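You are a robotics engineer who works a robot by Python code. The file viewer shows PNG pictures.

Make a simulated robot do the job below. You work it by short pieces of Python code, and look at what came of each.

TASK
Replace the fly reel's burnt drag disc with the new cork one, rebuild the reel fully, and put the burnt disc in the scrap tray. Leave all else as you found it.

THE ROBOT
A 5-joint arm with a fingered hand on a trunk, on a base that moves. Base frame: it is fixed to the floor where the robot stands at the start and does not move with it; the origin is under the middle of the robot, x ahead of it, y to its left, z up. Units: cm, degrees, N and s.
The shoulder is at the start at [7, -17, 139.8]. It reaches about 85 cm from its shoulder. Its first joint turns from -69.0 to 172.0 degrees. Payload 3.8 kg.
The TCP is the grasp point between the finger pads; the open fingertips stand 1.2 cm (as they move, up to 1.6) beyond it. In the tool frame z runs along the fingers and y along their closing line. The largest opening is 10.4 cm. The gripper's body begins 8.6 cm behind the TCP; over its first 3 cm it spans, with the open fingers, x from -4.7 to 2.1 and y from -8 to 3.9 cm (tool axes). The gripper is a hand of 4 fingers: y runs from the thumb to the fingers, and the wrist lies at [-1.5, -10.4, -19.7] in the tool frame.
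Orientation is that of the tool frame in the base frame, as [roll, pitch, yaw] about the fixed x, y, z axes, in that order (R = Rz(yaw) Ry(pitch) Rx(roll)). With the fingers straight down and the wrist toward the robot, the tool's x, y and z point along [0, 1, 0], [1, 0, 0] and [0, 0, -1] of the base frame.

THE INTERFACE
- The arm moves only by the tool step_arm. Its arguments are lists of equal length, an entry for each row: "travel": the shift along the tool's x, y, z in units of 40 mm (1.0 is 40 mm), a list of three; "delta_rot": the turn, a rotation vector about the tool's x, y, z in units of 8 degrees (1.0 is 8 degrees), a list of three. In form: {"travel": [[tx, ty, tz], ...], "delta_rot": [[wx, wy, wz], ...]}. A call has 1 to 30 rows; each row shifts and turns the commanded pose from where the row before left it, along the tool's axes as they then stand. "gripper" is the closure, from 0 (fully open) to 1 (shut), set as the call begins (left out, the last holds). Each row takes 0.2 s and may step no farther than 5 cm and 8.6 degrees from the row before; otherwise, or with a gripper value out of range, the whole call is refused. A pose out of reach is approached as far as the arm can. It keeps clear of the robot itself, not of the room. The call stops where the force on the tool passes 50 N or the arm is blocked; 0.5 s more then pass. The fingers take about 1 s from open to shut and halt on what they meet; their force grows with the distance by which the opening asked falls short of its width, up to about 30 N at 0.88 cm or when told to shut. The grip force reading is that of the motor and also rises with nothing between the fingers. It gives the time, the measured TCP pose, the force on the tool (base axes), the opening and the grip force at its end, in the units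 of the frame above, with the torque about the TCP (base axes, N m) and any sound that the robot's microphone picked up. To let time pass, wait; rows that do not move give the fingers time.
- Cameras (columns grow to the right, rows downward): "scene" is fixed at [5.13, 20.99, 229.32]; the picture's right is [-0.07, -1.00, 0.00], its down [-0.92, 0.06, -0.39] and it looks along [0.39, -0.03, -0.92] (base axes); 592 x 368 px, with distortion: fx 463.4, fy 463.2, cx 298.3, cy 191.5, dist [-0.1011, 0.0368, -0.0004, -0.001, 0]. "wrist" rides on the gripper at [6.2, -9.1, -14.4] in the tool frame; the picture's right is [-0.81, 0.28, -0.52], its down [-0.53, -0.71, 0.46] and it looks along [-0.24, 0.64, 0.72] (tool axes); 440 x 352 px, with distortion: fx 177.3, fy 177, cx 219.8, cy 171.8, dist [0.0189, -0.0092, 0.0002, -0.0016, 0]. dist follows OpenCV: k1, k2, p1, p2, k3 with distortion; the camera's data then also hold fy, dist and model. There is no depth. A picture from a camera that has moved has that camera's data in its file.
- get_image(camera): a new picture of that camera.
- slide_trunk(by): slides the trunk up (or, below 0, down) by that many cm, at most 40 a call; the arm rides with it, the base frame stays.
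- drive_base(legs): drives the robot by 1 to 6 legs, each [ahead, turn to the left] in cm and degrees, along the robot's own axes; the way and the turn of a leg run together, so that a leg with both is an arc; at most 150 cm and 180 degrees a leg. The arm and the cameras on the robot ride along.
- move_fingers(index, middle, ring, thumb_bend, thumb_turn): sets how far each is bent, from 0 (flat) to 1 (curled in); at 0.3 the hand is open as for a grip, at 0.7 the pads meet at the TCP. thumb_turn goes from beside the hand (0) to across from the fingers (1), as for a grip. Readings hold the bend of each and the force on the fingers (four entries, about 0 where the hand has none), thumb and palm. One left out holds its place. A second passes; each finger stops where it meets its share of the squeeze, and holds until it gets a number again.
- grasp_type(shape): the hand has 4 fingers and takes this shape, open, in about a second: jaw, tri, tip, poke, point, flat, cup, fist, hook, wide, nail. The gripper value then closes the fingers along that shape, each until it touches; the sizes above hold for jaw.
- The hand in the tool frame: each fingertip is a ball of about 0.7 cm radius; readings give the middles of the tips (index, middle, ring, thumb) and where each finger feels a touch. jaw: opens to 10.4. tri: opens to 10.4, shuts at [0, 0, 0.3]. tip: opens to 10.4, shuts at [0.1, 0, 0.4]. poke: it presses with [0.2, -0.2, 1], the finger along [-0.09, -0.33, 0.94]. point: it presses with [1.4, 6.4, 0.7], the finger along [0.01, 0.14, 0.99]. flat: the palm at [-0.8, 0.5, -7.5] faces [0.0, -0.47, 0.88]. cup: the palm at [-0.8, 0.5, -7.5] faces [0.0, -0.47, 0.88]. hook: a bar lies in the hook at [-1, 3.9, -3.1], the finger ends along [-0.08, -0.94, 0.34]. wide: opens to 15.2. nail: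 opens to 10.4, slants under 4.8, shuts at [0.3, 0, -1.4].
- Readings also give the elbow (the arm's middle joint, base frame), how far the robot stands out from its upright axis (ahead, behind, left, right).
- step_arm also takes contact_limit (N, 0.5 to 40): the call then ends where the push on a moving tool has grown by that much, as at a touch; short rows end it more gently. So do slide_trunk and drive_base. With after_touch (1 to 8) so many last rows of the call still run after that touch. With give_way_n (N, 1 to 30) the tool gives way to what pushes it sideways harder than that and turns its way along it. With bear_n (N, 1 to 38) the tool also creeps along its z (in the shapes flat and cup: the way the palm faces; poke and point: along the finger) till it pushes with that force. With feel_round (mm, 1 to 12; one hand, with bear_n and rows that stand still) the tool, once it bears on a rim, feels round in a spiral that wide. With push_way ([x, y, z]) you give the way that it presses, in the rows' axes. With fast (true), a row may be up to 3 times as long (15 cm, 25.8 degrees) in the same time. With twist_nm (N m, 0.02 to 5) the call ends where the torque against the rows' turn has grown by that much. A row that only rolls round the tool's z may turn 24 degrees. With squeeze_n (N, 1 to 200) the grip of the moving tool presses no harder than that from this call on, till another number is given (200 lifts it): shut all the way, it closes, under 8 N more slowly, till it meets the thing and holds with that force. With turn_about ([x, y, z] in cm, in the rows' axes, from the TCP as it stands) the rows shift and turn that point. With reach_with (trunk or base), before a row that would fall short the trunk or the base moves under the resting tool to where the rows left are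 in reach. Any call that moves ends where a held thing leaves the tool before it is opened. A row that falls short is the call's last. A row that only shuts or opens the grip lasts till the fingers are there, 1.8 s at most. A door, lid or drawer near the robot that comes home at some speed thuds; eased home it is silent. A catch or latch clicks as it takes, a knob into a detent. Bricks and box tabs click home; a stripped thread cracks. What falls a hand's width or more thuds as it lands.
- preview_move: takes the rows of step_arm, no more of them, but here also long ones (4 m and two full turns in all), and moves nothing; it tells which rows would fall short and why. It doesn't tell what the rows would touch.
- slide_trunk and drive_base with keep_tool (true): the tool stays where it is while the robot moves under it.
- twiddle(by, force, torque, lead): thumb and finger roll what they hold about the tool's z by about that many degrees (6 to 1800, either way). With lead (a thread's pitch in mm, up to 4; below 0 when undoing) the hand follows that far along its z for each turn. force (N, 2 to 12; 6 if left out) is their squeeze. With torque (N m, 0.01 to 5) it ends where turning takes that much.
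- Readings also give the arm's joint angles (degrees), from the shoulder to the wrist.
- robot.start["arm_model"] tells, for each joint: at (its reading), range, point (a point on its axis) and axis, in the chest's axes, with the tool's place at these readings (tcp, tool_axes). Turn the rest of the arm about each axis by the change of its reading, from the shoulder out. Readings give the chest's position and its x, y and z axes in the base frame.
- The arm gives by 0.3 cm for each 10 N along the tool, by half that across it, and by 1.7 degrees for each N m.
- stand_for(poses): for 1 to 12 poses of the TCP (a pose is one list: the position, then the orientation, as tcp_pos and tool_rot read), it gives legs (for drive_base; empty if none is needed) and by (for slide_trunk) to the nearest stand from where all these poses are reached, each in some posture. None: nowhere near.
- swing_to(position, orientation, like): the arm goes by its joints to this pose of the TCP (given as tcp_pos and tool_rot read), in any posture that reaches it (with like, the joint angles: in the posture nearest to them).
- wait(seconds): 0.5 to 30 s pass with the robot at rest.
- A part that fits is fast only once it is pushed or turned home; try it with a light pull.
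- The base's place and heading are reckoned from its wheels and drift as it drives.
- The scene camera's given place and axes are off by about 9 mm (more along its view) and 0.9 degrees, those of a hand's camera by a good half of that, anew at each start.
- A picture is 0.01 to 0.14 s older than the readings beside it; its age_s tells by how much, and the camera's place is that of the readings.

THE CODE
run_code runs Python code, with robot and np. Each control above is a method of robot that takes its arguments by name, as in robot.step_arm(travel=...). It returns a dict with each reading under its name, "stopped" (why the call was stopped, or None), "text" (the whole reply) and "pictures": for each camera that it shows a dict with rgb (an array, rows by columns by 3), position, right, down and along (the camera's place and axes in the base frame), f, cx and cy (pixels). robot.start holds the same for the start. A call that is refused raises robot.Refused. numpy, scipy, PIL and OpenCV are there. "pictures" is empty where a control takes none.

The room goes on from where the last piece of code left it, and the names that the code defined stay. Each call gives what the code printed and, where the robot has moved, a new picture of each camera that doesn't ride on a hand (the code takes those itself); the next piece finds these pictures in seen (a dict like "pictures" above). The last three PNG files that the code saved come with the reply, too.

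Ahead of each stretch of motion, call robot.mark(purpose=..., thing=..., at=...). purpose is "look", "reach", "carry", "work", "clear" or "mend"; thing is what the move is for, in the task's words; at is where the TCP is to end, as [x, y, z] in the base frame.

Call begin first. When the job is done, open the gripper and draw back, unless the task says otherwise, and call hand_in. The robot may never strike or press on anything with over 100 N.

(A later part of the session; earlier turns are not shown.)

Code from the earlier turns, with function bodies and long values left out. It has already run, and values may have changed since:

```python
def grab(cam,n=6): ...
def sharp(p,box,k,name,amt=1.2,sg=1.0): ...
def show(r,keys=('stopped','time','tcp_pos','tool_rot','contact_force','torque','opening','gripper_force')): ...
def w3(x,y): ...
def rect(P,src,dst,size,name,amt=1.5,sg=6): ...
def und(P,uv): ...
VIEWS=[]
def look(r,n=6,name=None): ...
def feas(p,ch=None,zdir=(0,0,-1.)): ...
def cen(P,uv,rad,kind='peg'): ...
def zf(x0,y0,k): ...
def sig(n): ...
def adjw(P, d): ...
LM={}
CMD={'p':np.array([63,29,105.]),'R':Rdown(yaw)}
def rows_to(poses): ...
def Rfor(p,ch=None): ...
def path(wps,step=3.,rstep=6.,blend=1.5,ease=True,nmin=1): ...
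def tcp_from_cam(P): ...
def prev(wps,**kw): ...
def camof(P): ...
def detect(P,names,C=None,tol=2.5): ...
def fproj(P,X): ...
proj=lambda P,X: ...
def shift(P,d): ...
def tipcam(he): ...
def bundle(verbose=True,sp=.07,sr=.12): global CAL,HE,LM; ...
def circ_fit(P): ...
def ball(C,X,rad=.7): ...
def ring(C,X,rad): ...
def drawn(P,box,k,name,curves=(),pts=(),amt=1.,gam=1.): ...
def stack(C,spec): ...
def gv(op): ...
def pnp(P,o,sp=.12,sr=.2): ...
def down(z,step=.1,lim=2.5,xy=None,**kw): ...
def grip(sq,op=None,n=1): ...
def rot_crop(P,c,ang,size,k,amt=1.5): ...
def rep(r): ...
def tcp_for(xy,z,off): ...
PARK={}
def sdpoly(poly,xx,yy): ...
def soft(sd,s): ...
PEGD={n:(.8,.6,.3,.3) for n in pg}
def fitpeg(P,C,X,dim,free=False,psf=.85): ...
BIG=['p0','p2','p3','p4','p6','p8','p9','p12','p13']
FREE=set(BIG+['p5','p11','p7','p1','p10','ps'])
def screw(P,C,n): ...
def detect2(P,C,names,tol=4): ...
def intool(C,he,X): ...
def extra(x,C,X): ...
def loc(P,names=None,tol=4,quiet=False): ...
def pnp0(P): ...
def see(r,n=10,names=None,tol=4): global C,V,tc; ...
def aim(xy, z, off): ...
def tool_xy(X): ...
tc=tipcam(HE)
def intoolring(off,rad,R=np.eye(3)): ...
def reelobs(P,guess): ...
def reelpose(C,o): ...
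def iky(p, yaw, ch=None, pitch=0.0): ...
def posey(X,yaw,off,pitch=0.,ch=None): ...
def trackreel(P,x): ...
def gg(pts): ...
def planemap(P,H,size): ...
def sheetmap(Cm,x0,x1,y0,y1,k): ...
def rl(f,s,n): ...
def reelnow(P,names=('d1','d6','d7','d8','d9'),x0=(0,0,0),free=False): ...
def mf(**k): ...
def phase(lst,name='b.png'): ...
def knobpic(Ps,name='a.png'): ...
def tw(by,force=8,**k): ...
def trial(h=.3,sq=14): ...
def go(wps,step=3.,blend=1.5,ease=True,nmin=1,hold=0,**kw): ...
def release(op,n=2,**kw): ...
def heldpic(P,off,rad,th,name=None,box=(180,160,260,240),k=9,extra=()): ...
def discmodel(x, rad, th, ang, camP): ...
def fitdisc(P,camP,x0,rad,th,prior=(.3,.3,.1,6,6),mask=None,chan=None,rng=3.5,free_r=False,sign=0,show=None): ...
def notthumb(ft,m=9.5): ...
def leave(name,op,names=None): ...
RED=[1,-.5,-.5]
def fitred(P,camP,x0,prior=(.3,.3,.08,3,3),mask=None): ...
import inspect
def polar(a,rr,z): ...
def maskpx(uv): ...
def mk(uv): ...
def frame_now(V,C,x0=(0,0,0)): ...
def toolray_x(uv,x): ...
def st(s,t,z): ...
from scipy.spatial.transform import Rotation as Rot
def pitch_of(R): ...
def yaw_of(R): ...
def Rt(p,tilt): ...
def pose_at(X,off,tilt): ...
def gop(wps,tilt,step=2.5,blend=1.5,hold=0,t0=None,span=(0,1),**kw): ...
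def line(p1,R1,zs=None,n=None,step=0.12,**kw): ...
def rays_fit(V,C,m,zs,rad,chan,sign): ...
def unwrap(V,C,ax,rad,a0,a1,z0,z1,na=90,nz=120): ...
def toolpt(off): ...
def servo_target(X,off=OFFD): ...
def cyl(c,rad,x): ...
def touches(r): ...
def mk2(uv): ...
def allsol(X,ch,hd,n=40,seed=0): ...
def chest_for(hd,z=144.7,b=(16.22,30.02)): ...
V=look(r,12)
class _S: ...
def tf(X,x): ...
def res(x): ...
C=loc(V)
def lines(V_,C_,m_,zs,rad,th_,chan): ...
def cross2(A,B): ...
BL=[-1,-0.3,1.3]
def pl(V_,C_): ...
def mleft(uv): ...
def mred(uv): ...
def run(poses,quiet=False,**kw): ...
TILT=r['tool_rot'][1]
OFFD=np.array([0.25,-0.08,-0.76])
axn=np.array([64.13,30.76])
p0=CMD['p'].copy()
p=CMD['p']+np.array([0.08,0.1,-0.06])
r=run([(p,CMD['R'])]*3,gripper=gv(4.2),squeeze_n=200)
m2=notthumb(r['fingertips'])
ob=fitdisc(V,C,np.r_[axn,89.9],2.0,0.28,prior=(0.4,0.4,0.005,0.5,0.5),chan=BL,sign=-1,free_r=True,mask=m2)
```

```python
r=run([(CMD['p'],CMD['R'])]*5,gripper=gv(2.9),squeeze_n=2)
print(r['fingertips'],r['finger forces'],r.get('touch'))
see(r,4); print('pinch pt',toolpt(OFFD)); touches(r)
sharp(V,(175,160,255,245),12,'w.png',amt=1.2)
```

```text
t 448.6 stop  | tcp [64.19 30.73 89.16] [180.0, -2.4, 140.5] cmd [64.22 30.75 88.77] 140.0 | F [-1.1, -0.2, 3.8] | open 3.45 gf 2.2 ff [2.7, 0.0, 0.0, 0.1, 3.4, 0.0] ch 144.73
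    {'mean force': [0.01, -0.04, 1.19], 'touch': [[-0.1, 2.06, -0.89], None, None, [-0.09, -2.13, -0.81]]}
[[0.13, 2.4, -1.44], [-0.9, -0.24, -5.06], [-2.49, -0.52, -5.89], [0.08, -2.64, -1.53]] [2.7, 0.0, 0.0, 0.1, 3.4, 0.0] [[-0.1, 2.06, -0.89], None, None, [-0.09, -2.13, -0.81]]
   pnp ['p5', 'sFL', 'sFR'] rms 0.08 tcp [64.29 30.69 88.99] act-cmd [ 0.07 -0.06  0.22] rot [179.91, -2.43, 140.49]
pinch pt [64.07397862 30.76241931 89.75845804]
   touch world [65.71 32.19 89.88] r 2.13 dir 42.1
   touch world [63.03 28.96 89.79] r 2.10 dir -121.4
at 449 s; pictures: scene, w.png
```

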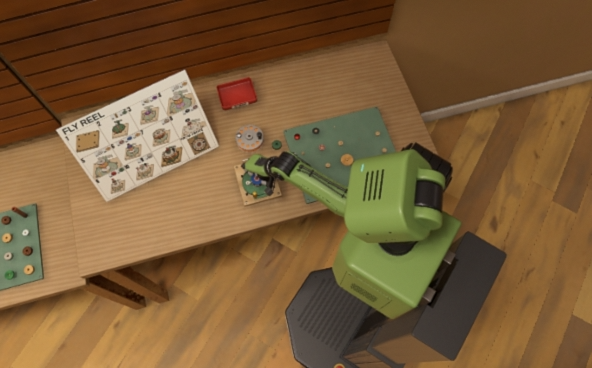

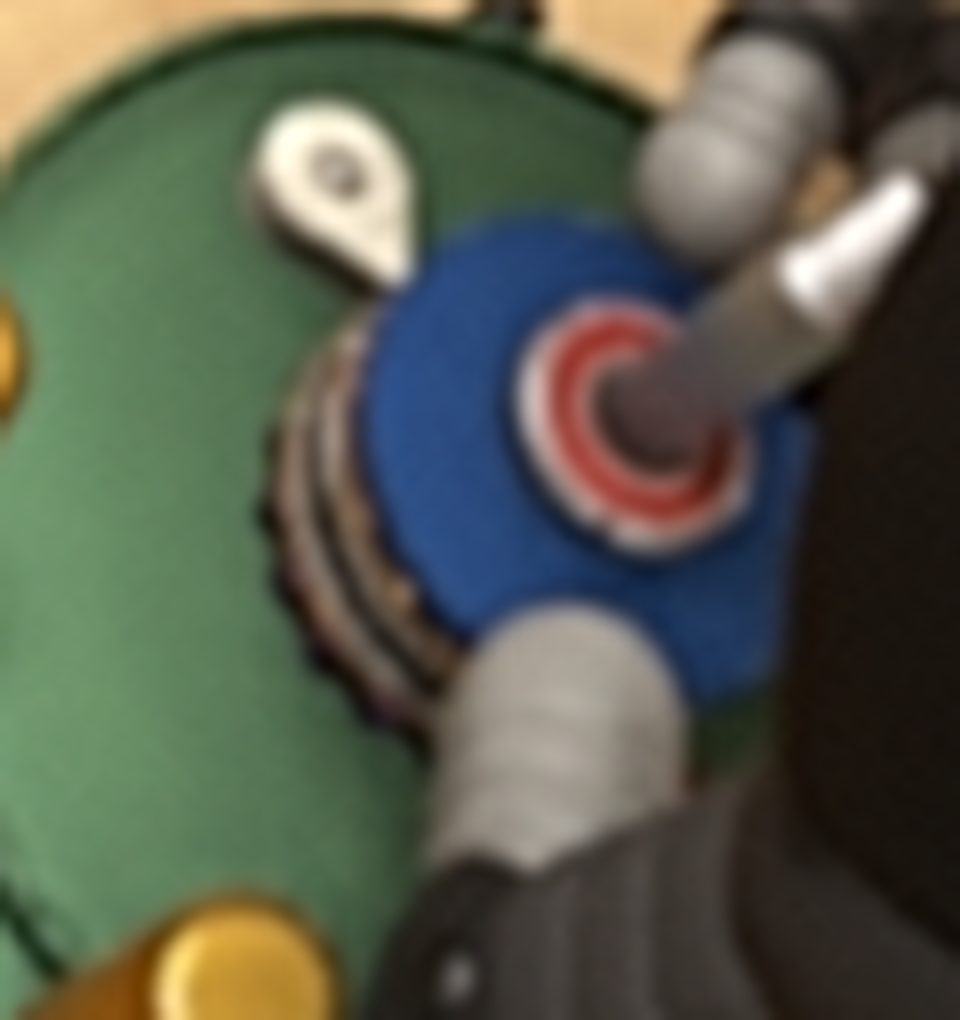

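```python
Vh=[v for v in VIEWS if abs(v['r']['time']-444.4)<0.06][-1]
tch=tipcam(Vh,HE) if tipcam.__code__.co_argcount>=2 else tipcam(Vh)
mh=notthumb(Vh['r']['fingertips'])
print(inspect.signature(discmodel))
for z0 in (-0.5,-0.7,-0.9):
    ob=fitdisc(Vh,tch,np.array([0.3,-0.1,z0,10,0]),2.0,0.28,prior=(0.5,0.5,0.01,30,30),chan=BL,sign=-1,mask=mh)
    print(ob.round(2))
print(Vh['r']['fingertips'])
```

```text
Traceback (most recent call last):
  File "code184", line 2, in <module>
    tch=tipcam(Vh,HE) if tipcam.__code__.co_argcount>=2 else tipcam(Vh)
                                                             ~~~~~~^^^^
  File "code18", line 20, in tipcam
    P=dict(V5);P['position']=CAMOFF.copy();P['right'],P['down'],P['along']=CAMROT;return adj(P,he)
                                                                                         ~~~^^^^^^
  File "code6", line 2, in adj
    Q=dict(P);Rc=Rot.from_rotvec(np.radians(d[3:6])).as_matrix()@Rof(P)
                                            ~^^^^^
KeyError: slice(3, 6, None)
at 449 s; pictures: none, as the robot has not moved
```

```python
mh=notthumb(Vh['r']['fingertips'])
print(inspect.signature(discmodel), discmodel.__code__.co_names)
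for z0 in (-0.5,-0.7,-0.9):
    for t0 in (12,-12):
        ob=fitdisc(Vh,tc,np.array([0.3,-0.1,z0,t0,0]),2.0,0.28,prior=(0.5,0.5,0.01,30,30),chan=BL,sign=-1,mask=mh)
print(Vh['r']['fingertips'])
```

```text
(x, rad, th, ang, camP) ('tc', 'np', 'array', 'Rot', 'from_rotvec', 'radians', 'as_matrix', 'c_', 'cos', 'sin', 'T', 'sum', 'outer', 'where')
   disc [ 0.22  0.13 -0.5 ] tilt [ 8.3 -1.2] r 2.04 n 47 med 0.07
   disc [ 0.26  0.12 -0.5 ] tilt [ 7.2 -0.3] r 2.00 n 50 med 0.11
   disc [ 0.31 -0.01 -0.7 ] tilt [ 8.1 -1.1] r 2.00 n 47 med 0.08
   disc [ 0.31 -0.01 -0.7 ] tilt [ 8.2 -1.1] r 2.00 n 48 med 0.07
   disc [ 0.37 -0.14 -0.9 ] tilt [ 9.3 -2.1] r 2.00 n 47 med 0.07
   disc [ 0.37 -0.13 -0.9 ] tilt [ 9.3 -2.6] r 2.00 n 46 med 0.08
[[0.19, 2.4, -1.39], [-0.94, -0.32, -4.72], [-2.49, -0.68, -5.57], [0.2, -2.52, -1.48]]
at 449 s; pictures: none, as the robot has not moved
```

```python
p=CMD['p']+[0,0,-0.12]
r=run([(p,CMD['R'])]*4,gripper=gv(2.95),squeeze_n=5)
print(r['fingertips'],r['finger forces'],r.get('touch'))
see(r,3); print('pinch pt',toolpt(OFFD)); touches(r)
p0=CMD['p'].copy()
robot.mark(purpose='carry',thing='fly reel blue plate',at=[66.8,13.3,87.1])
r=run([(p0+np.array([0.03,0.03,1.5])*z,CMD['R']) for z in (0.3,0.65,1,1,1)])
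print(r['fingertips'],r['finger forces'],r.get('touch'))
see(r,8); print('pinch pt',toolpt(OFFD)); touches(r)
sharp(V,(175,160,255,245),12,'w.png',amt=1.4)
```

```text
t 449.5 stop  | tcp [64.22 30.71 89.17] [179.9, -2.4, 140.5] cmd [64.22 30.75 88.65] 140.0 | F [-0.8, -0.5, 3.9] | open 3.42 gf 5.0 ff [5.8, 0.0, 0.1, 0.0, 6.5, 0.0] ch 144.73
    {'mean force': [-0.02, -0.74, 4.12], 'touch': [[-0.05, 1.96, -0.84], None, None, [-0.11, -2.11, -0.76]]}
[[0.13, 2.4, -1.44], [-0.91, -0.24, -5.59], [-2.5, -0.52, -6.27], [0.14, -2.6, -1.49]] [5.8, 0.0, 0.1, 0.0, 6.5, 0.0] [[-0.05, 1.96, -0.84], None, None, [-0.11, -2.11, -0.76]]
   pnp ['p5', 'sFL', 'sFR'] rms 0.09 tcp [64.32 30.67 89.  ] act-cmd [ 0.1  -0.08  0.35] rot [179.82, -2.42, 140.48]
pinch pt [64.10207643 30.74770499 89.76718399]
   touch world [65.63 32.13 89.84] r 2.03 dir 42.3
   touch world [63.09 28.95 89.75] r 2.09 dir -120.0
t 450.6 stop  | tcp [64.22 30.73 90.31] [179.9, -2.3, 140.5] cmd [64.25 30.78 90.15] 140.0 | F [0.2, 0.6, 0.2] | open 3.28 gf 4.9 ff [4.7, 0.1, 0.0, 0.1, 4.3, 0.0] ch 144.79
    {'mean force': [-0.4, 0.47, -0.04], 'touch': [[-0.24, 1.95, -0.76], None, None, [-0.23, -2.09, -0.74]]}
[[0.13, 2.37, -1.27], [-0.91, -0.24, -5.59], [-2.5, -0.52, -6.27], [0.14, -2.6, -1.49]] [4.7, 0.1, 0.0, 0.1, 4.3, 0.0] [[-0.24, 1.95, -0.76], None, None, [-0.23, -2.09, -0.74]]
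   pnp ['p5', 'sBL', 'sFL', 'sFR'] rms 0.07 tcp [64.35 30.63 90.27] act-cmd [ 0.1  -0.15  0.12] rot [179.97, -2.38, 140.48]
pinch pt [64.13341534 30.71113131 91.03771966]
   touch world [65.8  31.97 91.02] r 2.06 dir 35.8
   touch world [63.22 28.86 91.  ] r 2.11 dir -115.5
at 451 s; pictures: scene, w.png
```

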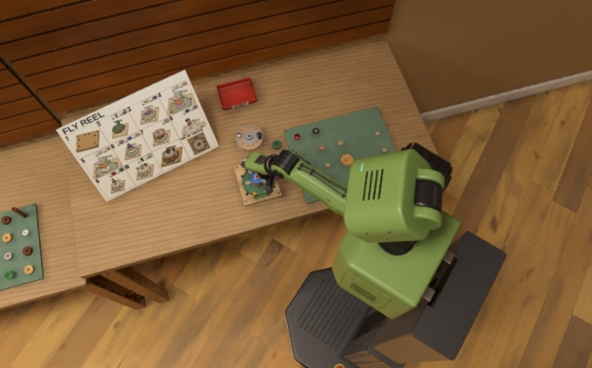

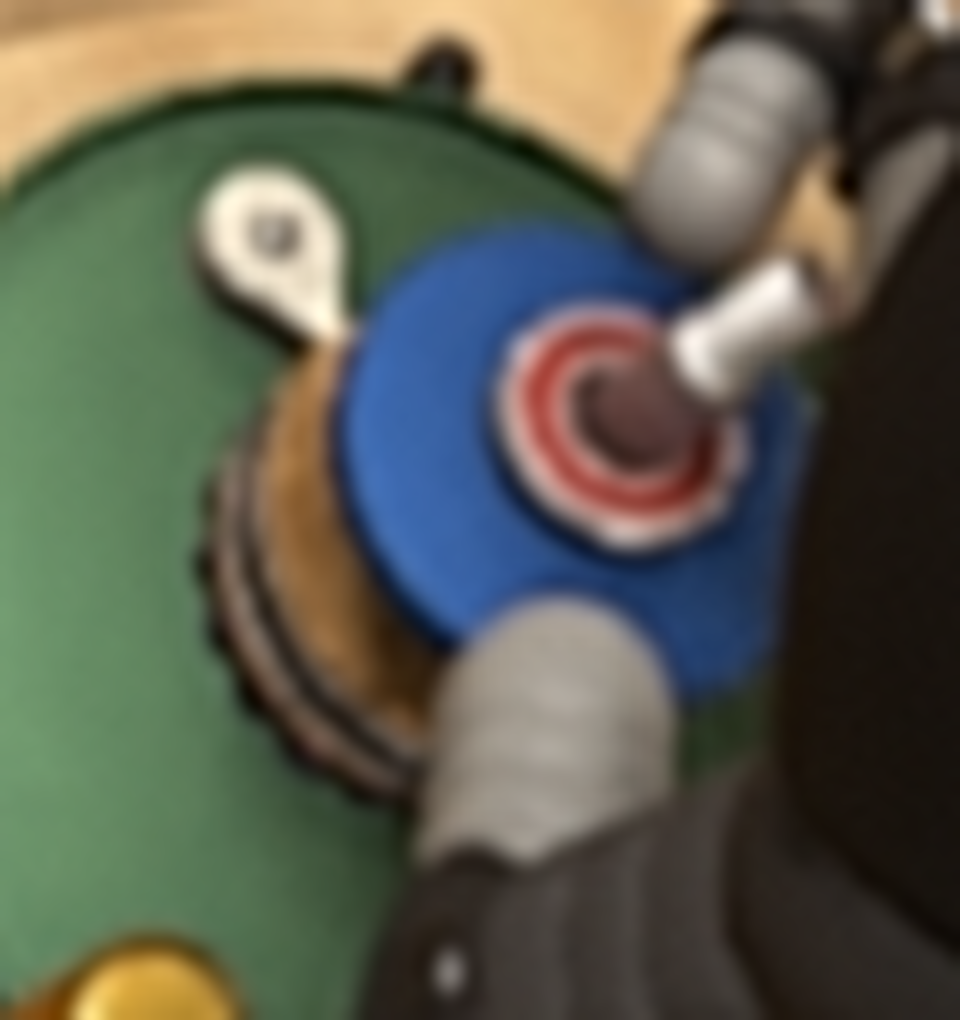

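```python
m2=notthumb(r['fingertips'])
for z0 in (-0.7,-0.85,-1.0):
    ob=fitdisc(V,tc,np.array([0.3,-0.1,z0,0,0]),2.0,0.28,prior=(0.5,0.5,0.01,30,30),chan=BL,sign=-1,mask=m2)
    Rd=C['tR']@Rot.from_rotvec(np.radians([ob[3],ob[4],0])).as_matrix(); print('   world normal',(-Rd[:,2]).round(3),'centre',toolpt(ob[:3]).round(2))
o=fitdisc(V,tc,np.array([0.3,-0.1,-1.4,0,0]),0.93,0.0,prior=(0.5,0.5,0.01,30,30),chan=RED,sign=-1,mask=m2)
print(tool_xy(np.r_[axn,91.2]))
```

```text
disc [ 0.31 -0.17 -0.7 ] tilt [-0.6 -8.7] r 2.00 n 42 med 0.07
   world normal [-0.092  0.062  0.994] centre [64.03 30.68 90.98]
   disc [ 0.34 -0.27 -0.85] tilt [ 0.3 -9.6] r 2.00 n 43 med 0.06
   world normal [-0.094  0.084  0.992] centre [63.95 30.63 91.13]
   disc [ 0.38 -0.34 -1.  ] tilt [  1.3 -11.6] r 2.00 n 43 med 0.08
   world normal [-0.11   0.12   0.987] centre [63.87 30.59 91.28]
   disc [ 0.31 -0.05 -1.4 ] tilt [  0.7 -15. ] r 0.94 n 79 med 0.09
[ 0.29 -0.04 -0.92]
at 451 s; pictures: none, as the robot has not moved
```

```python
def plate_in_hand(r,z0=-0.7,ret=False):
    m2=notthumb(r['fingertips'])
    return fitdisc(V,tc,np.array([0.3,-0.1,z0,0,-8]),2.0,0.28,prior=(0.5,0.5,0.01,30,30),chan=BL,sign=-1,mask=m2)
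plate_in_hand(r)
p0=CMD['p'].copy()
r=run([(p0+[0,0,z],Rt(p0+[0,0,z],TILT)) for z in (0.3,0.75,1.25,1.7,2.0)])
print(r['fingertips'],r['finger forces'],r.get('touch'))
see(r,6); print('pinch pt',toolpt(OFFD)); plate_in_hand(r)
r=robot.wait(seconds=2.0); print(r['opening'],r['finger forces'],r.get('touch'))
see(r,6); plate_in_hand(r)
sharp(V,(175,160,255,245),12,'w.png',amt=1.4)
```

```text
disc [ 0.31 -0.18 -0.7 ] tilt [-0.5 -8.5] r 2.00 n 43 med 0.10
t 452.1 stop  | tcp [64.25 30.55 92.22] [180.0, -2.0, 140.9] cmd [64.25 30.78 92.15] 140.5 | F [-0.9, 0.6, -0.5] | open 3.32 gf 5.5 ff [4.8, 0.0, 0.0, 0.0, 4.5, 0.1] ch 144.79
    {'touch': [[-0.2, 2.05, -0.7], None, None, [-0.28, -2.1, -0.73]]}
[[0.13, 2.37, -1.27], [-0.91, -0.24, -5.59], [-2.5, -0.52, -6.27], [0.24, -2.64, -1.37]] [4.8, 0.0, 0.0, 0.0, 4.5, 0.1] [[-0.2, 2.05, -0.7], None, None, [-0.28, -2.1, -0.73]]
   pnp ['p5', 'sBL', 'sFL', 'sFR'] rms 0.05 tcp [64.36 30.64 92.27] act-cmd [ 0.11 -0.14  0.12] rot [179.99, -2.14, 140.81]
pinch pt [64.13309314 30.71371538 93.03674645]
   disc [ 0.31 -0.2  -0.7 ] tilt [  1.4 -10.3] r 2.00 n 49 med 0.17
3.32 [4.7, 0.0, 0.0, 0.1, 4.7, 0.0] [[-0.27, 1.98, -0.77], None, None, [-0.17, -2.1, -0.66]]
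   pnp ['p5', 'sBL', 'sFL', 'sFR'] rms 0.04 tcp [64.36 30.64 92.27] act-cmd [ 0.11 -0.14  0.12] rot [-179.97, -2.13, 140.81]
   disc [ 0.32 -0.2  -0.7 ] tilt [  1.4 -10. ] r 2.00 n 49 med 0.16
at 454 s; pictures: scene, w.png
```

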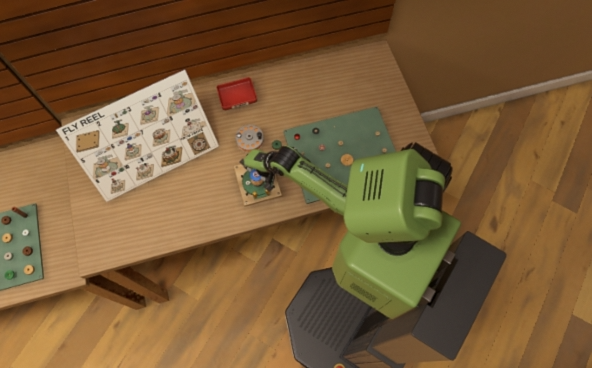

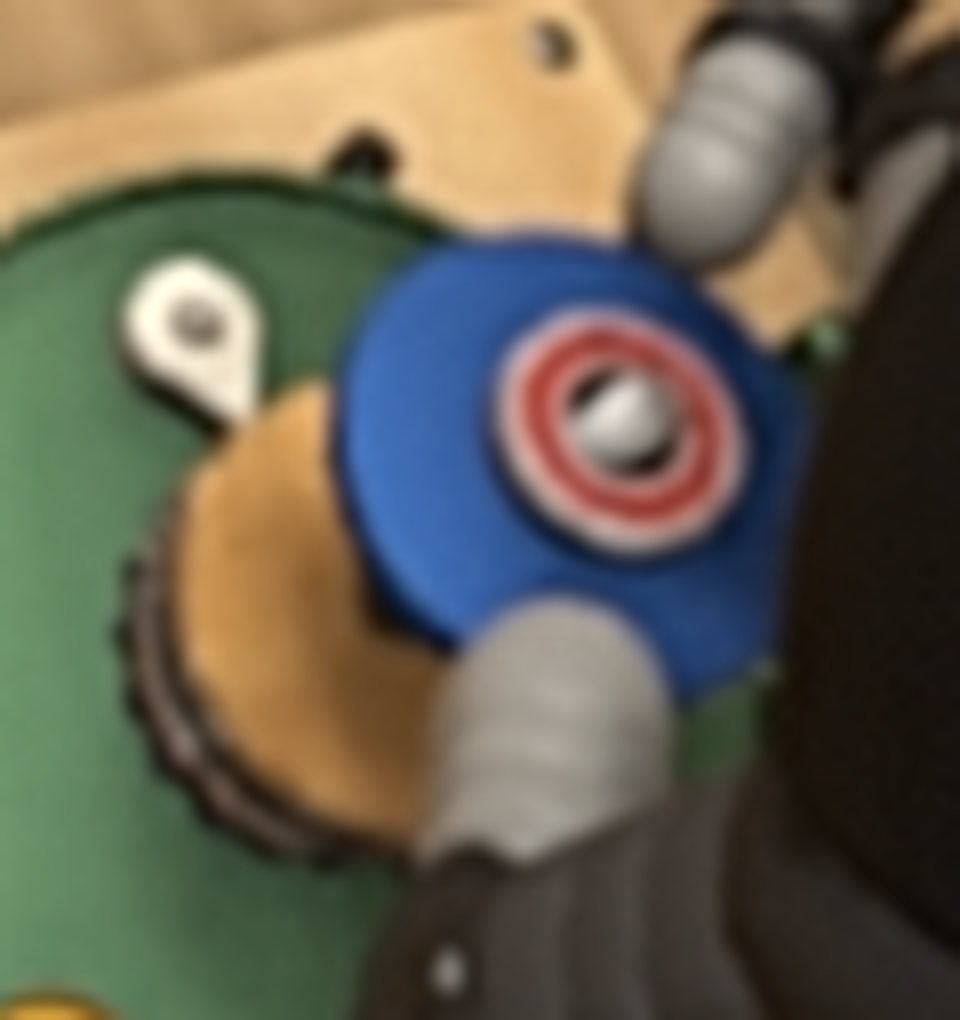

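```python
OFFP=np.array([0.3,-0.1,-0.32])
TP=-8.0
pk=LM['p9']; print(pk)
pH,RH=pose_at(pk+[0,0,1.15],OFFP,TP); print(pH,yaw_of(RH))
p0=CMD['p'].copy()
robot.mark(purpose='carry',thing='fly reel blue plate and lower bearing',at=list(pH-[0,0,1.15]))
r=run([(p0+[0,0,z],Rt(p0+[0,0,z],TILT)) for z in (0.3,0.8,1.4,2.0,2.4)],quiet=True)
p1=CMD['p'].copy(); b=np.array([0.1,-0.1,0.1])
r=gop([p1+[0.1,-1.5,0.3],np.array([65.3,23,93.5]),pH-b+[0,0,2.2],pH-b],TP,step=1.3,blend=1.5,span=(0,0.5))
print(r['fingertips'],r['finger forces'],r.get('touch'))
USE=['p2','p3','p5','p6','p7','p8','p9','p10','p11','p12','p13','ps','sBL','sBR','sFL','sFR']
see(r,8); plate_in_hand(r,-0.6); print('underside',toolpt(OFFP),'peg',pk)
sharp(V,(0,0,440,352),3,'w.png',amt=0.8)
```

```text
[66.72786819 13.48953085 87.83833525]
[66.92362509 13.30137098 88.62962213] 114.52328469366992
t 460.0 stop  | tcp [67.   13.25 88.54] [-179.9, -7.7, 115.0] cmd [66.82 13.4  88.53] 114.8 | F [-0.1, -0.1, 0.5] | open 3.42 gf 4.6 ff [5.0, 0.0, 0.0, 0.0, 4.9, 0.0] ch 144.79
    {'touch': [[-0.34, 2.02, -0.74], None, None, [-0.12, -2.11, -0.73]]}
[[0.17, 2.44, -1.39], [-0.93, -0.23, -5.69], [-2.47, -0.55, -6.38], [0.19, -2.64, -1.55]] [5.0, 0.0, 0.0, 0.0, 4.9, 0.0] [[-0.34, 2.02, -0.74], None, None, [-0.12, -2.11, -0.73]]
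   pnp ['sBL', 'sFR'] rms 0.05 tcp [66.96 13.31 88.63] act-cmd [ 0.14 -0.09  0.1 ] rot [-179.61, -7.8, 114.9]
   disc [ 0.24 -0.09 -0.6 ] tilt [ -0.4 -16.3] r 2.00 n 51 med 0.08
underside [66.7663766  13.50052224 88.99142448] peg [66.72786819 13.48953085 87.83833525]
at 460 s; pictures: scene, w.png
```

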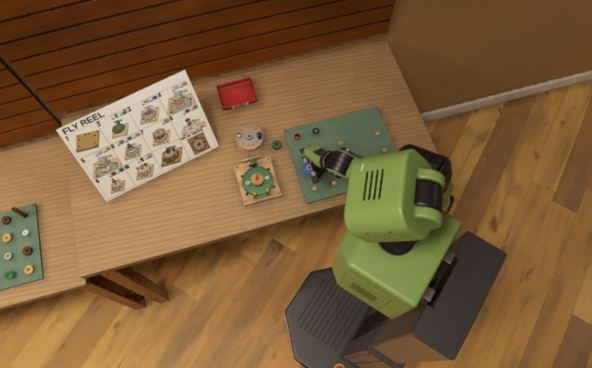

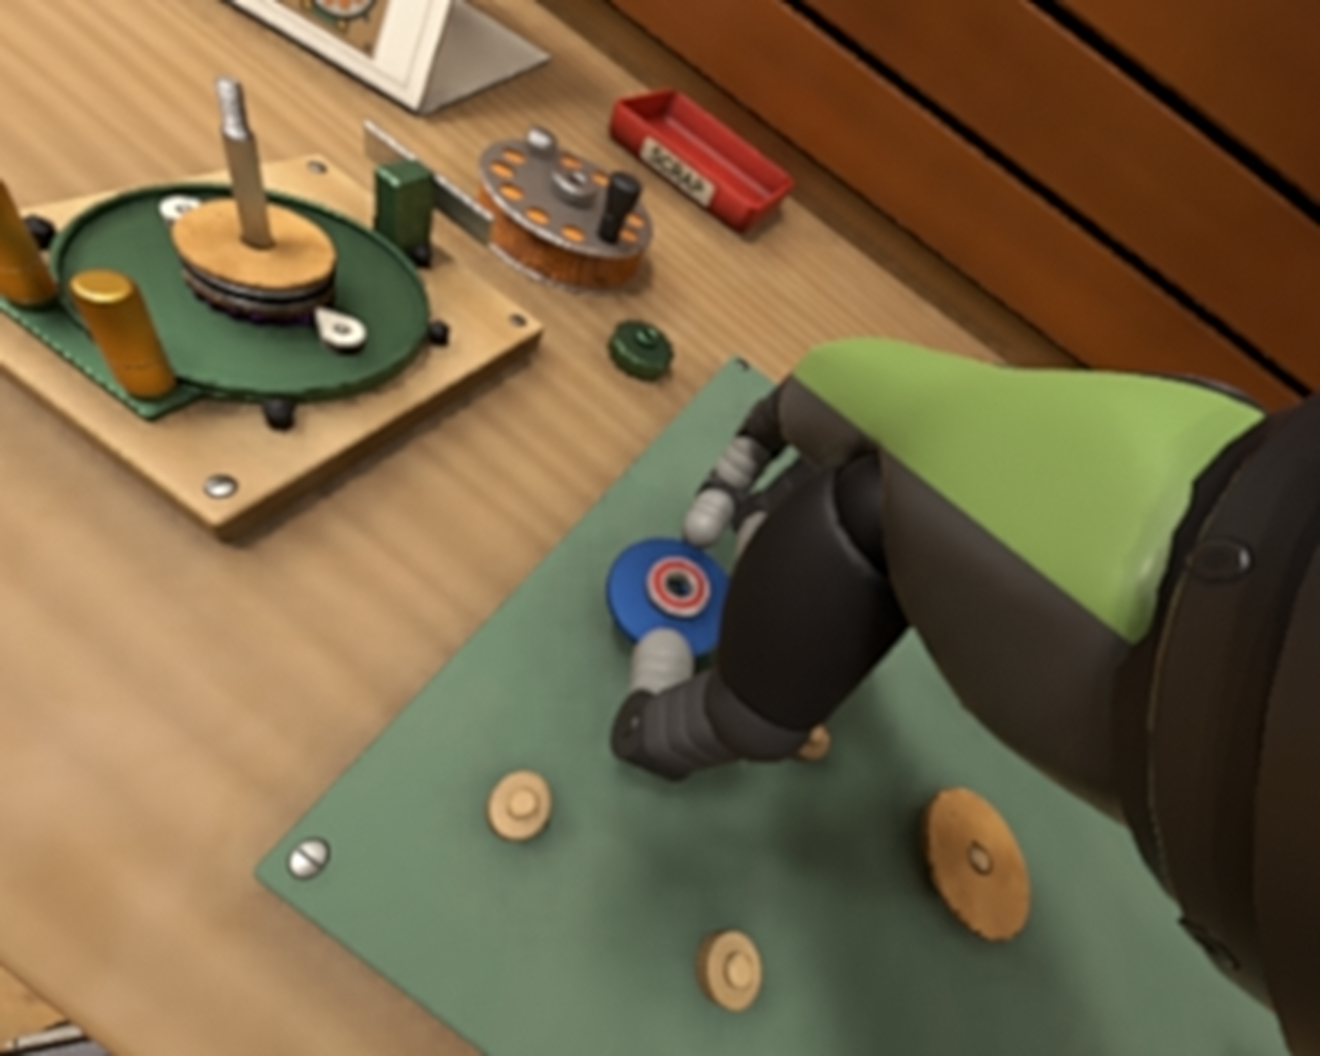

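```python
C0=camof(V)
print(detect2(V,C0,['p13','p12','p7','mFL','sFR','sBR','sBL'],tol=8))
print({k:proj(C0,LM[k]).round(1) for k in ['p13','p12','p7','mFL','sFR','sBR','sBL']})
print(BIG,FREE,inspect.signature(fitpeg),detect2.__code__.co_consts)
V=grab('wrist',24); V.update({k:VIEWS[-1][k] for k in ('r','tcp','R')})
sharp(V,(45,55,130,125),13,'w.png',amt=1.6)
```

```text
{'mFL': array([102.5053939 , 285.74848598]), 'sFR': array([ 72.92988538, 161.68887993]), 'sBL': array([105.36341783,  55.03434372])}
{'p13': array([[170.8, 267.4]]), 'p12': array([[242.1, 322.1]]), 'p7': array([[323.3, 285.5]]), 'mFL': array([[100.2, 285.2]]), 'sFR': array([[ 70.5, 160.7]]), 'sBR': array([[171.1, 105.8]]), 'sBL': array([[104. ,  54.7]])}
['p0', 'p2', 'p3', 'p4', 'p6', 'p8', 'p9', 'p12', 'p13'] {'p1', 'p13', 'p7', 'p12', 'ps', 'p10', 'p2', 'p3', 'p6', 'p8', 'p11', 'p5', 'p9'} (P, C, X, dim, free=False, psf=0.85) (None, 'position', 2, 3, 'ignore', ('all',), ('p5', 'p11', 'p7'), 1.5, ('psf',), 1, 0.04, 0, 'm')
at 460 s; pictures: w.png
```

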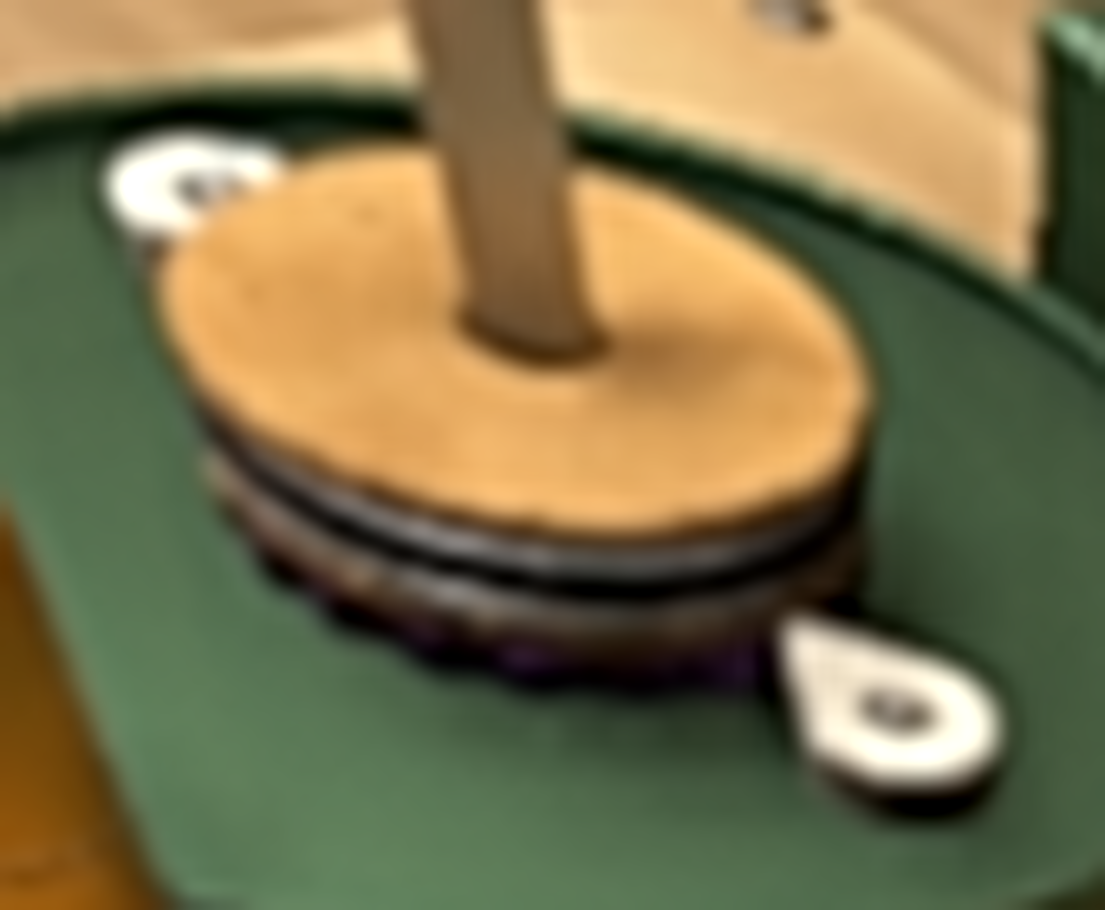

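```python
import traceback
for k in ('p13','p12'):
    try:
        o=fitpeg(V,C0,LM[k],PEGD if not isinstance(PEGD,dict) else PEGD.get(k,PEGD),psf=1.5); print(k,o)
    except Exception: traceback.print_exc()
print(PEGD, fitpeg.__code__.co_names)
```

```text
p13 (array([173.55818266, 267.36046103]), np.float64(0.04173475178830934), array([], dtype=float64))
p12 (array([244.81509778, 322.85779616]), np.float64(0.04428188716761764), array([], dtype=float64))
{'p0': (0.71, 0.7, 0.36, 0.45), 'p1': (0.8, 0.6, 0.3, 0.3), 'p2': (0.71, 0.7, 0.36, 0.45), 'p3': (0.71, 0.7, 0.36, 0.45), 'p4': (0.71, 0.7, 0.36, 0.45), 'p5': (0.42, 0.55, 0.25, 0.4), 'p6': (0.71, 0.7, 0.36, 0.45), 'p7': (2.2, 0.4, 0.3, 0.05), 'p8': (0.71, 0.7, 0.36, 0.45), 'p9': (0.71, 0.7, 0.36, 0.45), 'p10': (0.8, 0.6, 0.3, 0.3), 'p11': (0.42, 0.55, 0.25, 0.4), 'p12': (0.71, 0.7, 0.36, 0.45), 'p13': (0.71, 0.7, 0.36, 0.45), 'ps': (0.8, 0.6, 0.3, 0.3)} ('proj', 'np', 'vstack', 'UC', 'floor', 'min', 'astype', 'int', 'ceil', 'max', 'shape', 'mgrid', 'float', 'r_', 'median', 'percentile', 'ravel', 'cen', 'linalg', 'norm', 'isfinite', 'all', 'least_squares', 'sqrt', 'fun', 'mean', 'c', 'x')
at 460 s; pictures: none, as the robot has not moved
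```

```python
detect2.__code__=detect2.__code__.replace(co_consts=tuple(0.055 if (isinstance(c,float) and c==0.04) else c for c in detect2.__code__.co_consts))
V['cmd']=CMD['p'].copy()
C=loc(V,names=USE+['mFL'],tol=5)
print('underside',toolpt(OFFP),'peg',pk)
VSIDE,CSIDE=V,C
CK=[0.8,0.3,-0.3]
for z0 in (89.4,89.6,89.8):
    ob=fitdisc(V,C,np.r_[axn,z0],2.05,0.0,prior=(0.4,0.4,0.005,0.5,0.5),chan=CK,sign=-1,free_r=True)
d=np.array(C['position'])[:2]-axn; a0=np.degrees(np.arctan2(d[1],d[0])); print('cam dir',a0,np.linalg.norm(d),C['position'][2])
```

```text
pnp ['p12', 'p13', 'sBL', 'sBR', 'sFR', 'mFL'] rms 0.27 tcp [66.96 13.29 88.6 ] act-cmd [ 0.14 -0.12  0.07] rot [-179.75, -7.92, 114.94]
underside [66.76560894 13.47332387 88.95504113] peg [66.72786819 13.48953085 87.83833525]
   disc [64.24 30.99 89.4 ] tilt [ 0.6 -0.3] r 2.13 n 81 med 0.18
   disc [64.14 30.73 89.6 ] tilt [ 0.6 -0.3] r 2.10 n 81 med 0.17
   disc [64.03 30.47 89.8 ] tilt [ 0.6 -0.3] r 2.07 n 81 med 0.16
cam dir -111.95435704099349 19.16321146999327 103.24810128350076
at 460 s; pictures: none, as the robot has not moved
```

```python
U,Z=unwrap(V,C,np.array([64.14,30.73]),2.05,a0-50,a0+20,87.6,90.0,na=140,nz=241)
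prof=U[:,30:110].mean(1)
print(' | '.join('%.2f %d,%d,%d'%(z,*prof[i]) for i,z in enumerate(Z) if i%5==0))
C=loc(V,names=['p12','p13','sBL','sFR'],tol=5)
OFFP=np.array([0.18,-0.09,-0.31])
t=servo_target(pk+[0,0,0.0],OFFP); print(t, toolpt(OFFP))
p0=CMD['p'].copy()
P=[np.r_[t[:2],z] for z in (p0[2]-0.1,p0[2]-0.3,p0[2]-0.45)]
r=run([(p,CMD['R']) for p in P])
see(r,6,names=['p12','p13','sBL','sFR']); print('underside',toolpt(OFFP),'peg',pk); plate_in_hand(r,-0.6)
```

```text
90.00 231,172,98 | 89.95 231,172,98 | 89.90 231,172,99 | 89.85 230,172,99 | 89.80 229,171,100 | 89.75 224,168,99 | 89.70 216,162,97 | 89.65 203,152,91 | 89.60 184,137,83 | 89.55 161,119,72 | 89.50 137,101,62 | 89.45 118,88,57 | 89.40 107,83,59 | 89.35 103,85,67 | 89.30 102,88,75 | 89.25 98,88,78 | 89.20 89,82,74 | 89.15 75,70,64 | 89.10 59,55,50 | 89.05 45,42,37 | 89.00 39,36,31 | 88.95 43,39,34 | 88.90 53,49,44 | 88.85 66,60,55 | 88.80 75,69,62 | 88.75 80,73,65 | 88.70 80,71,62 | 88.65 76,65,56 | 88.60 69,57,48 | 88.55 61,48,40 | 88.50 53,39,32 | 88.45 46,32,27 | 88.40 40,26,23 | 88.35 35,21,21 | 88.30 30,17,19 | 88.25 25,14,17 | 88.20 21,13,16 | 88.15 18,13,15 | 88.10 18,16,16 | 88.05 21,22,19 | 88.00 26,30,25 | 87.95 32,39,31 | 87.90 39,48,37 | 87.85 45,57,43 | 87.80 50,64,48 | 87.75 54,70,51 | 87.70 57,75,54 | 87.65 60,78,56 | 87.60 61,81,58
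   pnp ['p12', 'p13', 'sBL', 'sFR'] rms 0.26 tcp [66.95 13.3  88.6 ] act-cmd [ 0.13 -0.1   0.07] rot [-179.62, -7.9, 114.89]
[66.7351166  13.50390157 87.43123283] [66.81637668 13.38700026 88.93672456]
t 460.8 stop  | tcp [67.07 13.3  88.13] [-179.7, -7.8, 115.1] cmd [66.74 13.5  88.08] 114.8 | F [0.7, 0.0, -0.5] | open 3.39 gf 5.1 ff [4.9, 0.1, 0.1, 0.0, 5.0, 0.0] ch 144.79
    {'touch': [[-0.32, 1.98, -0.81], None, None, [-0.22, -2.1, -0.69]]}
   pnp ['p12', 'p13', 'sBL', 'sFR'] rms 0.27 tcp [66.91 13.37 88.3 ] act-cmd [ 0.18 -0.13  0.22] rot [-179.62, -7.93, 114.95]
underside [66.77751538 13.45921851 88.63403493] peg [66.72786819 13.48953085 87.83833525]
   disc [ 0.22 -0.1  -0.6 ] tilt [ -0.7 -16.9] r 2.00 n 50 med 0.06
at 461 s; pictures: scene
```

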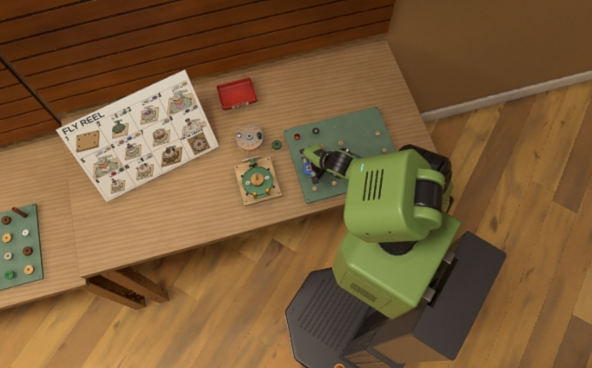

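```python
p0=CMD['p'].copy()
r=run([(p0+np.array([-0.04*min(1,i+1),0.03,-z]),CMD['R']) for i,z in enumerate((0.15,0.3,0.45,0.6,0.72,0.82,0.88,0.88))])
print(r['fingertips'],r['finger forces'],r.get('touch'))
see(r,6,names=['p12','p13','sBL','sFR']); print('underside',toolpt(OFFP),'peg',pk); ob=plate_in_hand(r,-0.6)
ob=fitdisc(V,C,pk+[0,0,0.3],2.0,0.28,prior=(0.5,0.5,0.005,30,30),chan=BL,sign=-1,mask=notthumb(r['fingertips']))
sharp(V,(175,160,255,245),12,'w.png',amt=1.4)
```

```text
t 463.0 stop  | tcp [66.92 13.4  87.35] [-179.6, -7.9, 115.1] cmd [66.7  13.53 87.2 ] 114.8 | F [0.4, 0.3, 0.0] | open 3.39 gf 5.4 ff [4.7, 0.1, 0.0, 0.0, 4.1, 0.1] ch 144.79
    {'touch': [[-0.24, 1.99, -0.74], None, None, [-0.21, -2.04, -0.85]]}
[[0.17, 2.44, -1.39], [-0.93, -0.23, -5.69], [-2.47, -0.55, -6.38], [0.19, -2.64, -1.55]] [4.7, 0.1, 0.0, 0.0, 4.1, 0.1] [[-0.24, 1.99, -0.74], None, None, [-0.21, -2.04, -0.85]]
   pnp ['p12', 'p13', 'sBL', 'sFR'] rms 0.27 tcp [66.87 13.45 87.41] act-cmd [ 0.17 -0.09  0.21] rot [-179.47, -8.1, 115.1]
underside [66.7304639  13.53084035 87.7466661 ] peg [66.72786819 13.48953085 87.83833525]
   disc [ 0.17 -0.06 -0.6 ] tilt [  1.9 -12.4] r 2.06 n 50 med 0.07
   disc [66.69 13.53 88.14] tilt [-4.1 -1.2] r 2.00 n 49 med 0.07
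at 463 s; pictures: scene, w.png
```

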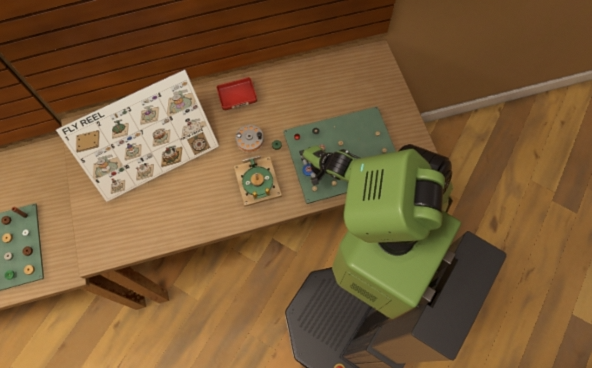

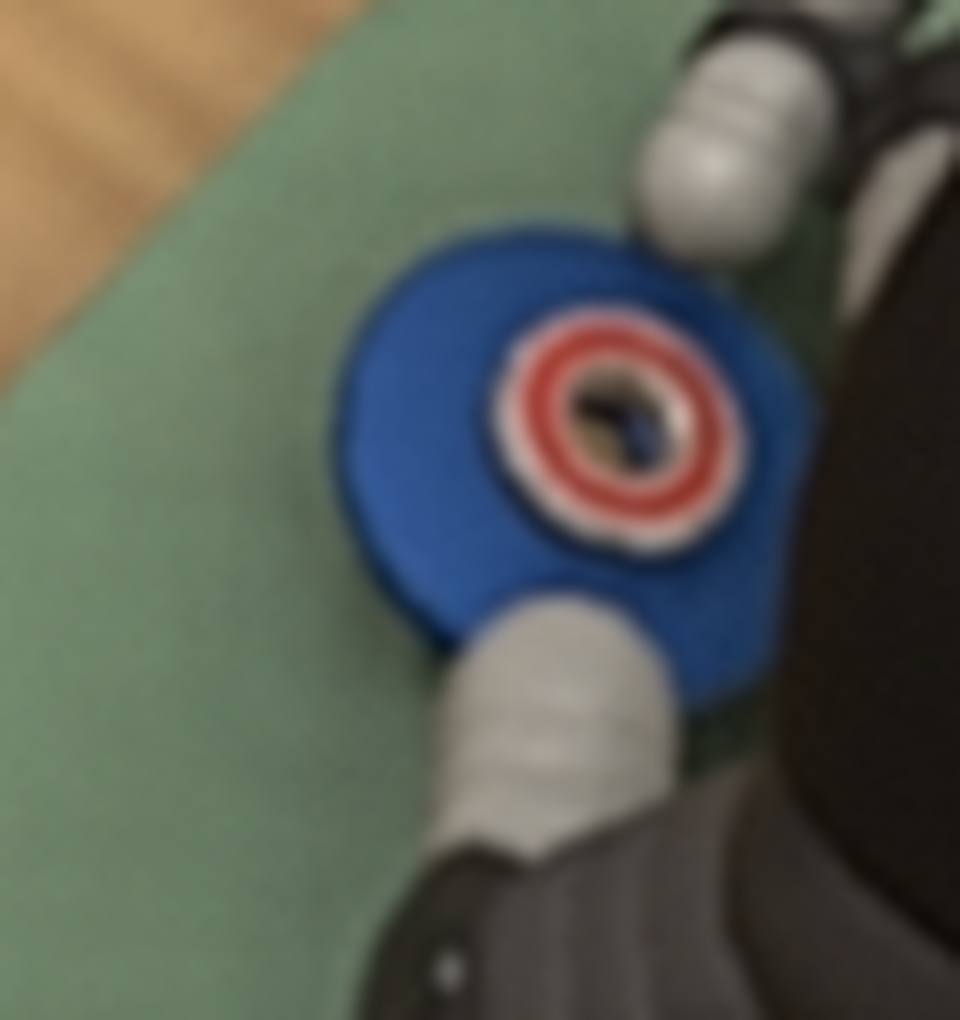

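```python
PARK['plate']={'p':CMD['p'].copy(),'R':CMD['R'].copy(),'V':V,'tp':C['tp'].copy()}
p0=CMD['p'].copy()
robot.mark(purpose='clear',thing='fly reel blue plate and lower bearing',at=list(p0+[0,0,2]))
r=release(4.5,n=3)
see(r,6,names=['p12','p13','sBL','sFR'])
ob=fitdisc(V,C,pk+[0,0,0.3],2.0,0.28,prior=(0.5,0.5,0.005,30,30),chan=BL,sign=-1,mask=notthumb(r['fingertips']))
o=fitdisc(V,C,pk+[0,0,0.82],0.93,0.0,prior=(0.4,0.4,0.005,0.5,0.5),chan=RED,sign=-1,mask=notthumb(r['fingertips']))
PARK['plate']['V2']=V; FREE.discard('p9'); USE=[k for k in USE if k not in ('p9','sBR')]
sharp(V,(175,160,255,245),8,'w0.png',amt=1.4)
TILT=-2.3; axn=np.array([64.14,30.75]); OFFD=np.array([0.25,-0.08,-0.72])
pT,RT=pose_at(np.r_[axn,89.38],OFFD,TILT); BR=np.array([0.12,-0.06,0.12]); pT=pT-BR
robot.mark(purpose='reach',thing='fly reel top cork disc',at=list(pT))
r=gop([p0+[0,0,2.0],np.array([65.3,22,95.3]),np.r_[pT[:2],95.6],np.r_[pT[:2],93.0]],TILT,step=2.0,blend=1.2,span=(0.1,0.7),gripper=gv(4.5))
r=run([(np.r_[pT[:2],z],Rt(np.r_[pT[:2],z],TILT)) for z in (92.2,91.3,90.5,89.9,89.5,89.25)],contact_limit=3)
see(r,10); print('pinch pt',toolpt(OFFD),r['finger forces'])
m2=notthumb(r['fingertips'])
ob=fitdisc(V,C,np.r_[axn,89.6],2.05,0.0,prior=(0.4,0.4,0.005,0.5,0.5),chan=CK,sign=-1,free_r=True,mask=m2)
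_=frame_now(V,C)
sharp(V,(175,160,255,245),12,'w.png',amt=1.4)
```

```text
pnp ['p12', 'p13', 'sBL', 'sFR'] rms 0.25 tcp [66.81 13.45 87.41] act-cmd [ 0.11 -0.09  0.21] rot [-179.44, -8.12, 115.09]
   disc [66.58 13.49 88.14] tilt [-2.1 -0.7] r 2.00 n 56 med 0.08
   disc [66.8  13.47 88.66] tilt [ 0.1 -0.2] r 0.92 n 90 med 0.08
t 468.7 stop  | tcp [64.05 30.63 93.17] [-179.8, -2.3, 140.7] cmd [64.24 30.73 93.  ] 140.3 | F [-0.2, 0.3, -0.4] | open 4.5 gf 0.1 ff [0.0, 0.0, 0.0, 0.1, 0.0, 0.1] ch 144.79
t 470.7 stop  | tcp [64.18 30.52 89.41] [-179.7, -2.2, 140.5] cmd [64.24 30.73 89.25] 140.3 | F [0.3, -0.1, 0.1] | open 4.5 gf 0.2 ff [0.1, 0.0, 0.1, 0.0, 0.0, 0.0] ch 144.79
   pnp ['p5', 'sFL', 'sFR'] rms 0.08 tcp [64.32 30.59 89.41] act-cmd [ 0.08 -0.14  0.16] rot [-179.8, -2.23, 140.65]
pinch pt [64.09610582 30.67131593 90.14269292] [0.1, 0.0, 0.1, 0.0, 0.0, 0.0]
   disc [64.08 30.72 89.6 ] tilt [-0.  -0.4] r 2.11 n 63 med 0.09
   disc [58.61 31.75 91.1 ] tilt [ 0.2 -0. ] r 0.50 n 90 med 0.09
   disc [59.52 27.58 91.1 ] tilt [-0.1 -0. ] r 0.50 n 90 med 0.14
frame axis [64.2  30.83] turn 0.5 dist 4.25 4.27
at 471 s; pictures: scene, w0.png, w.png
```

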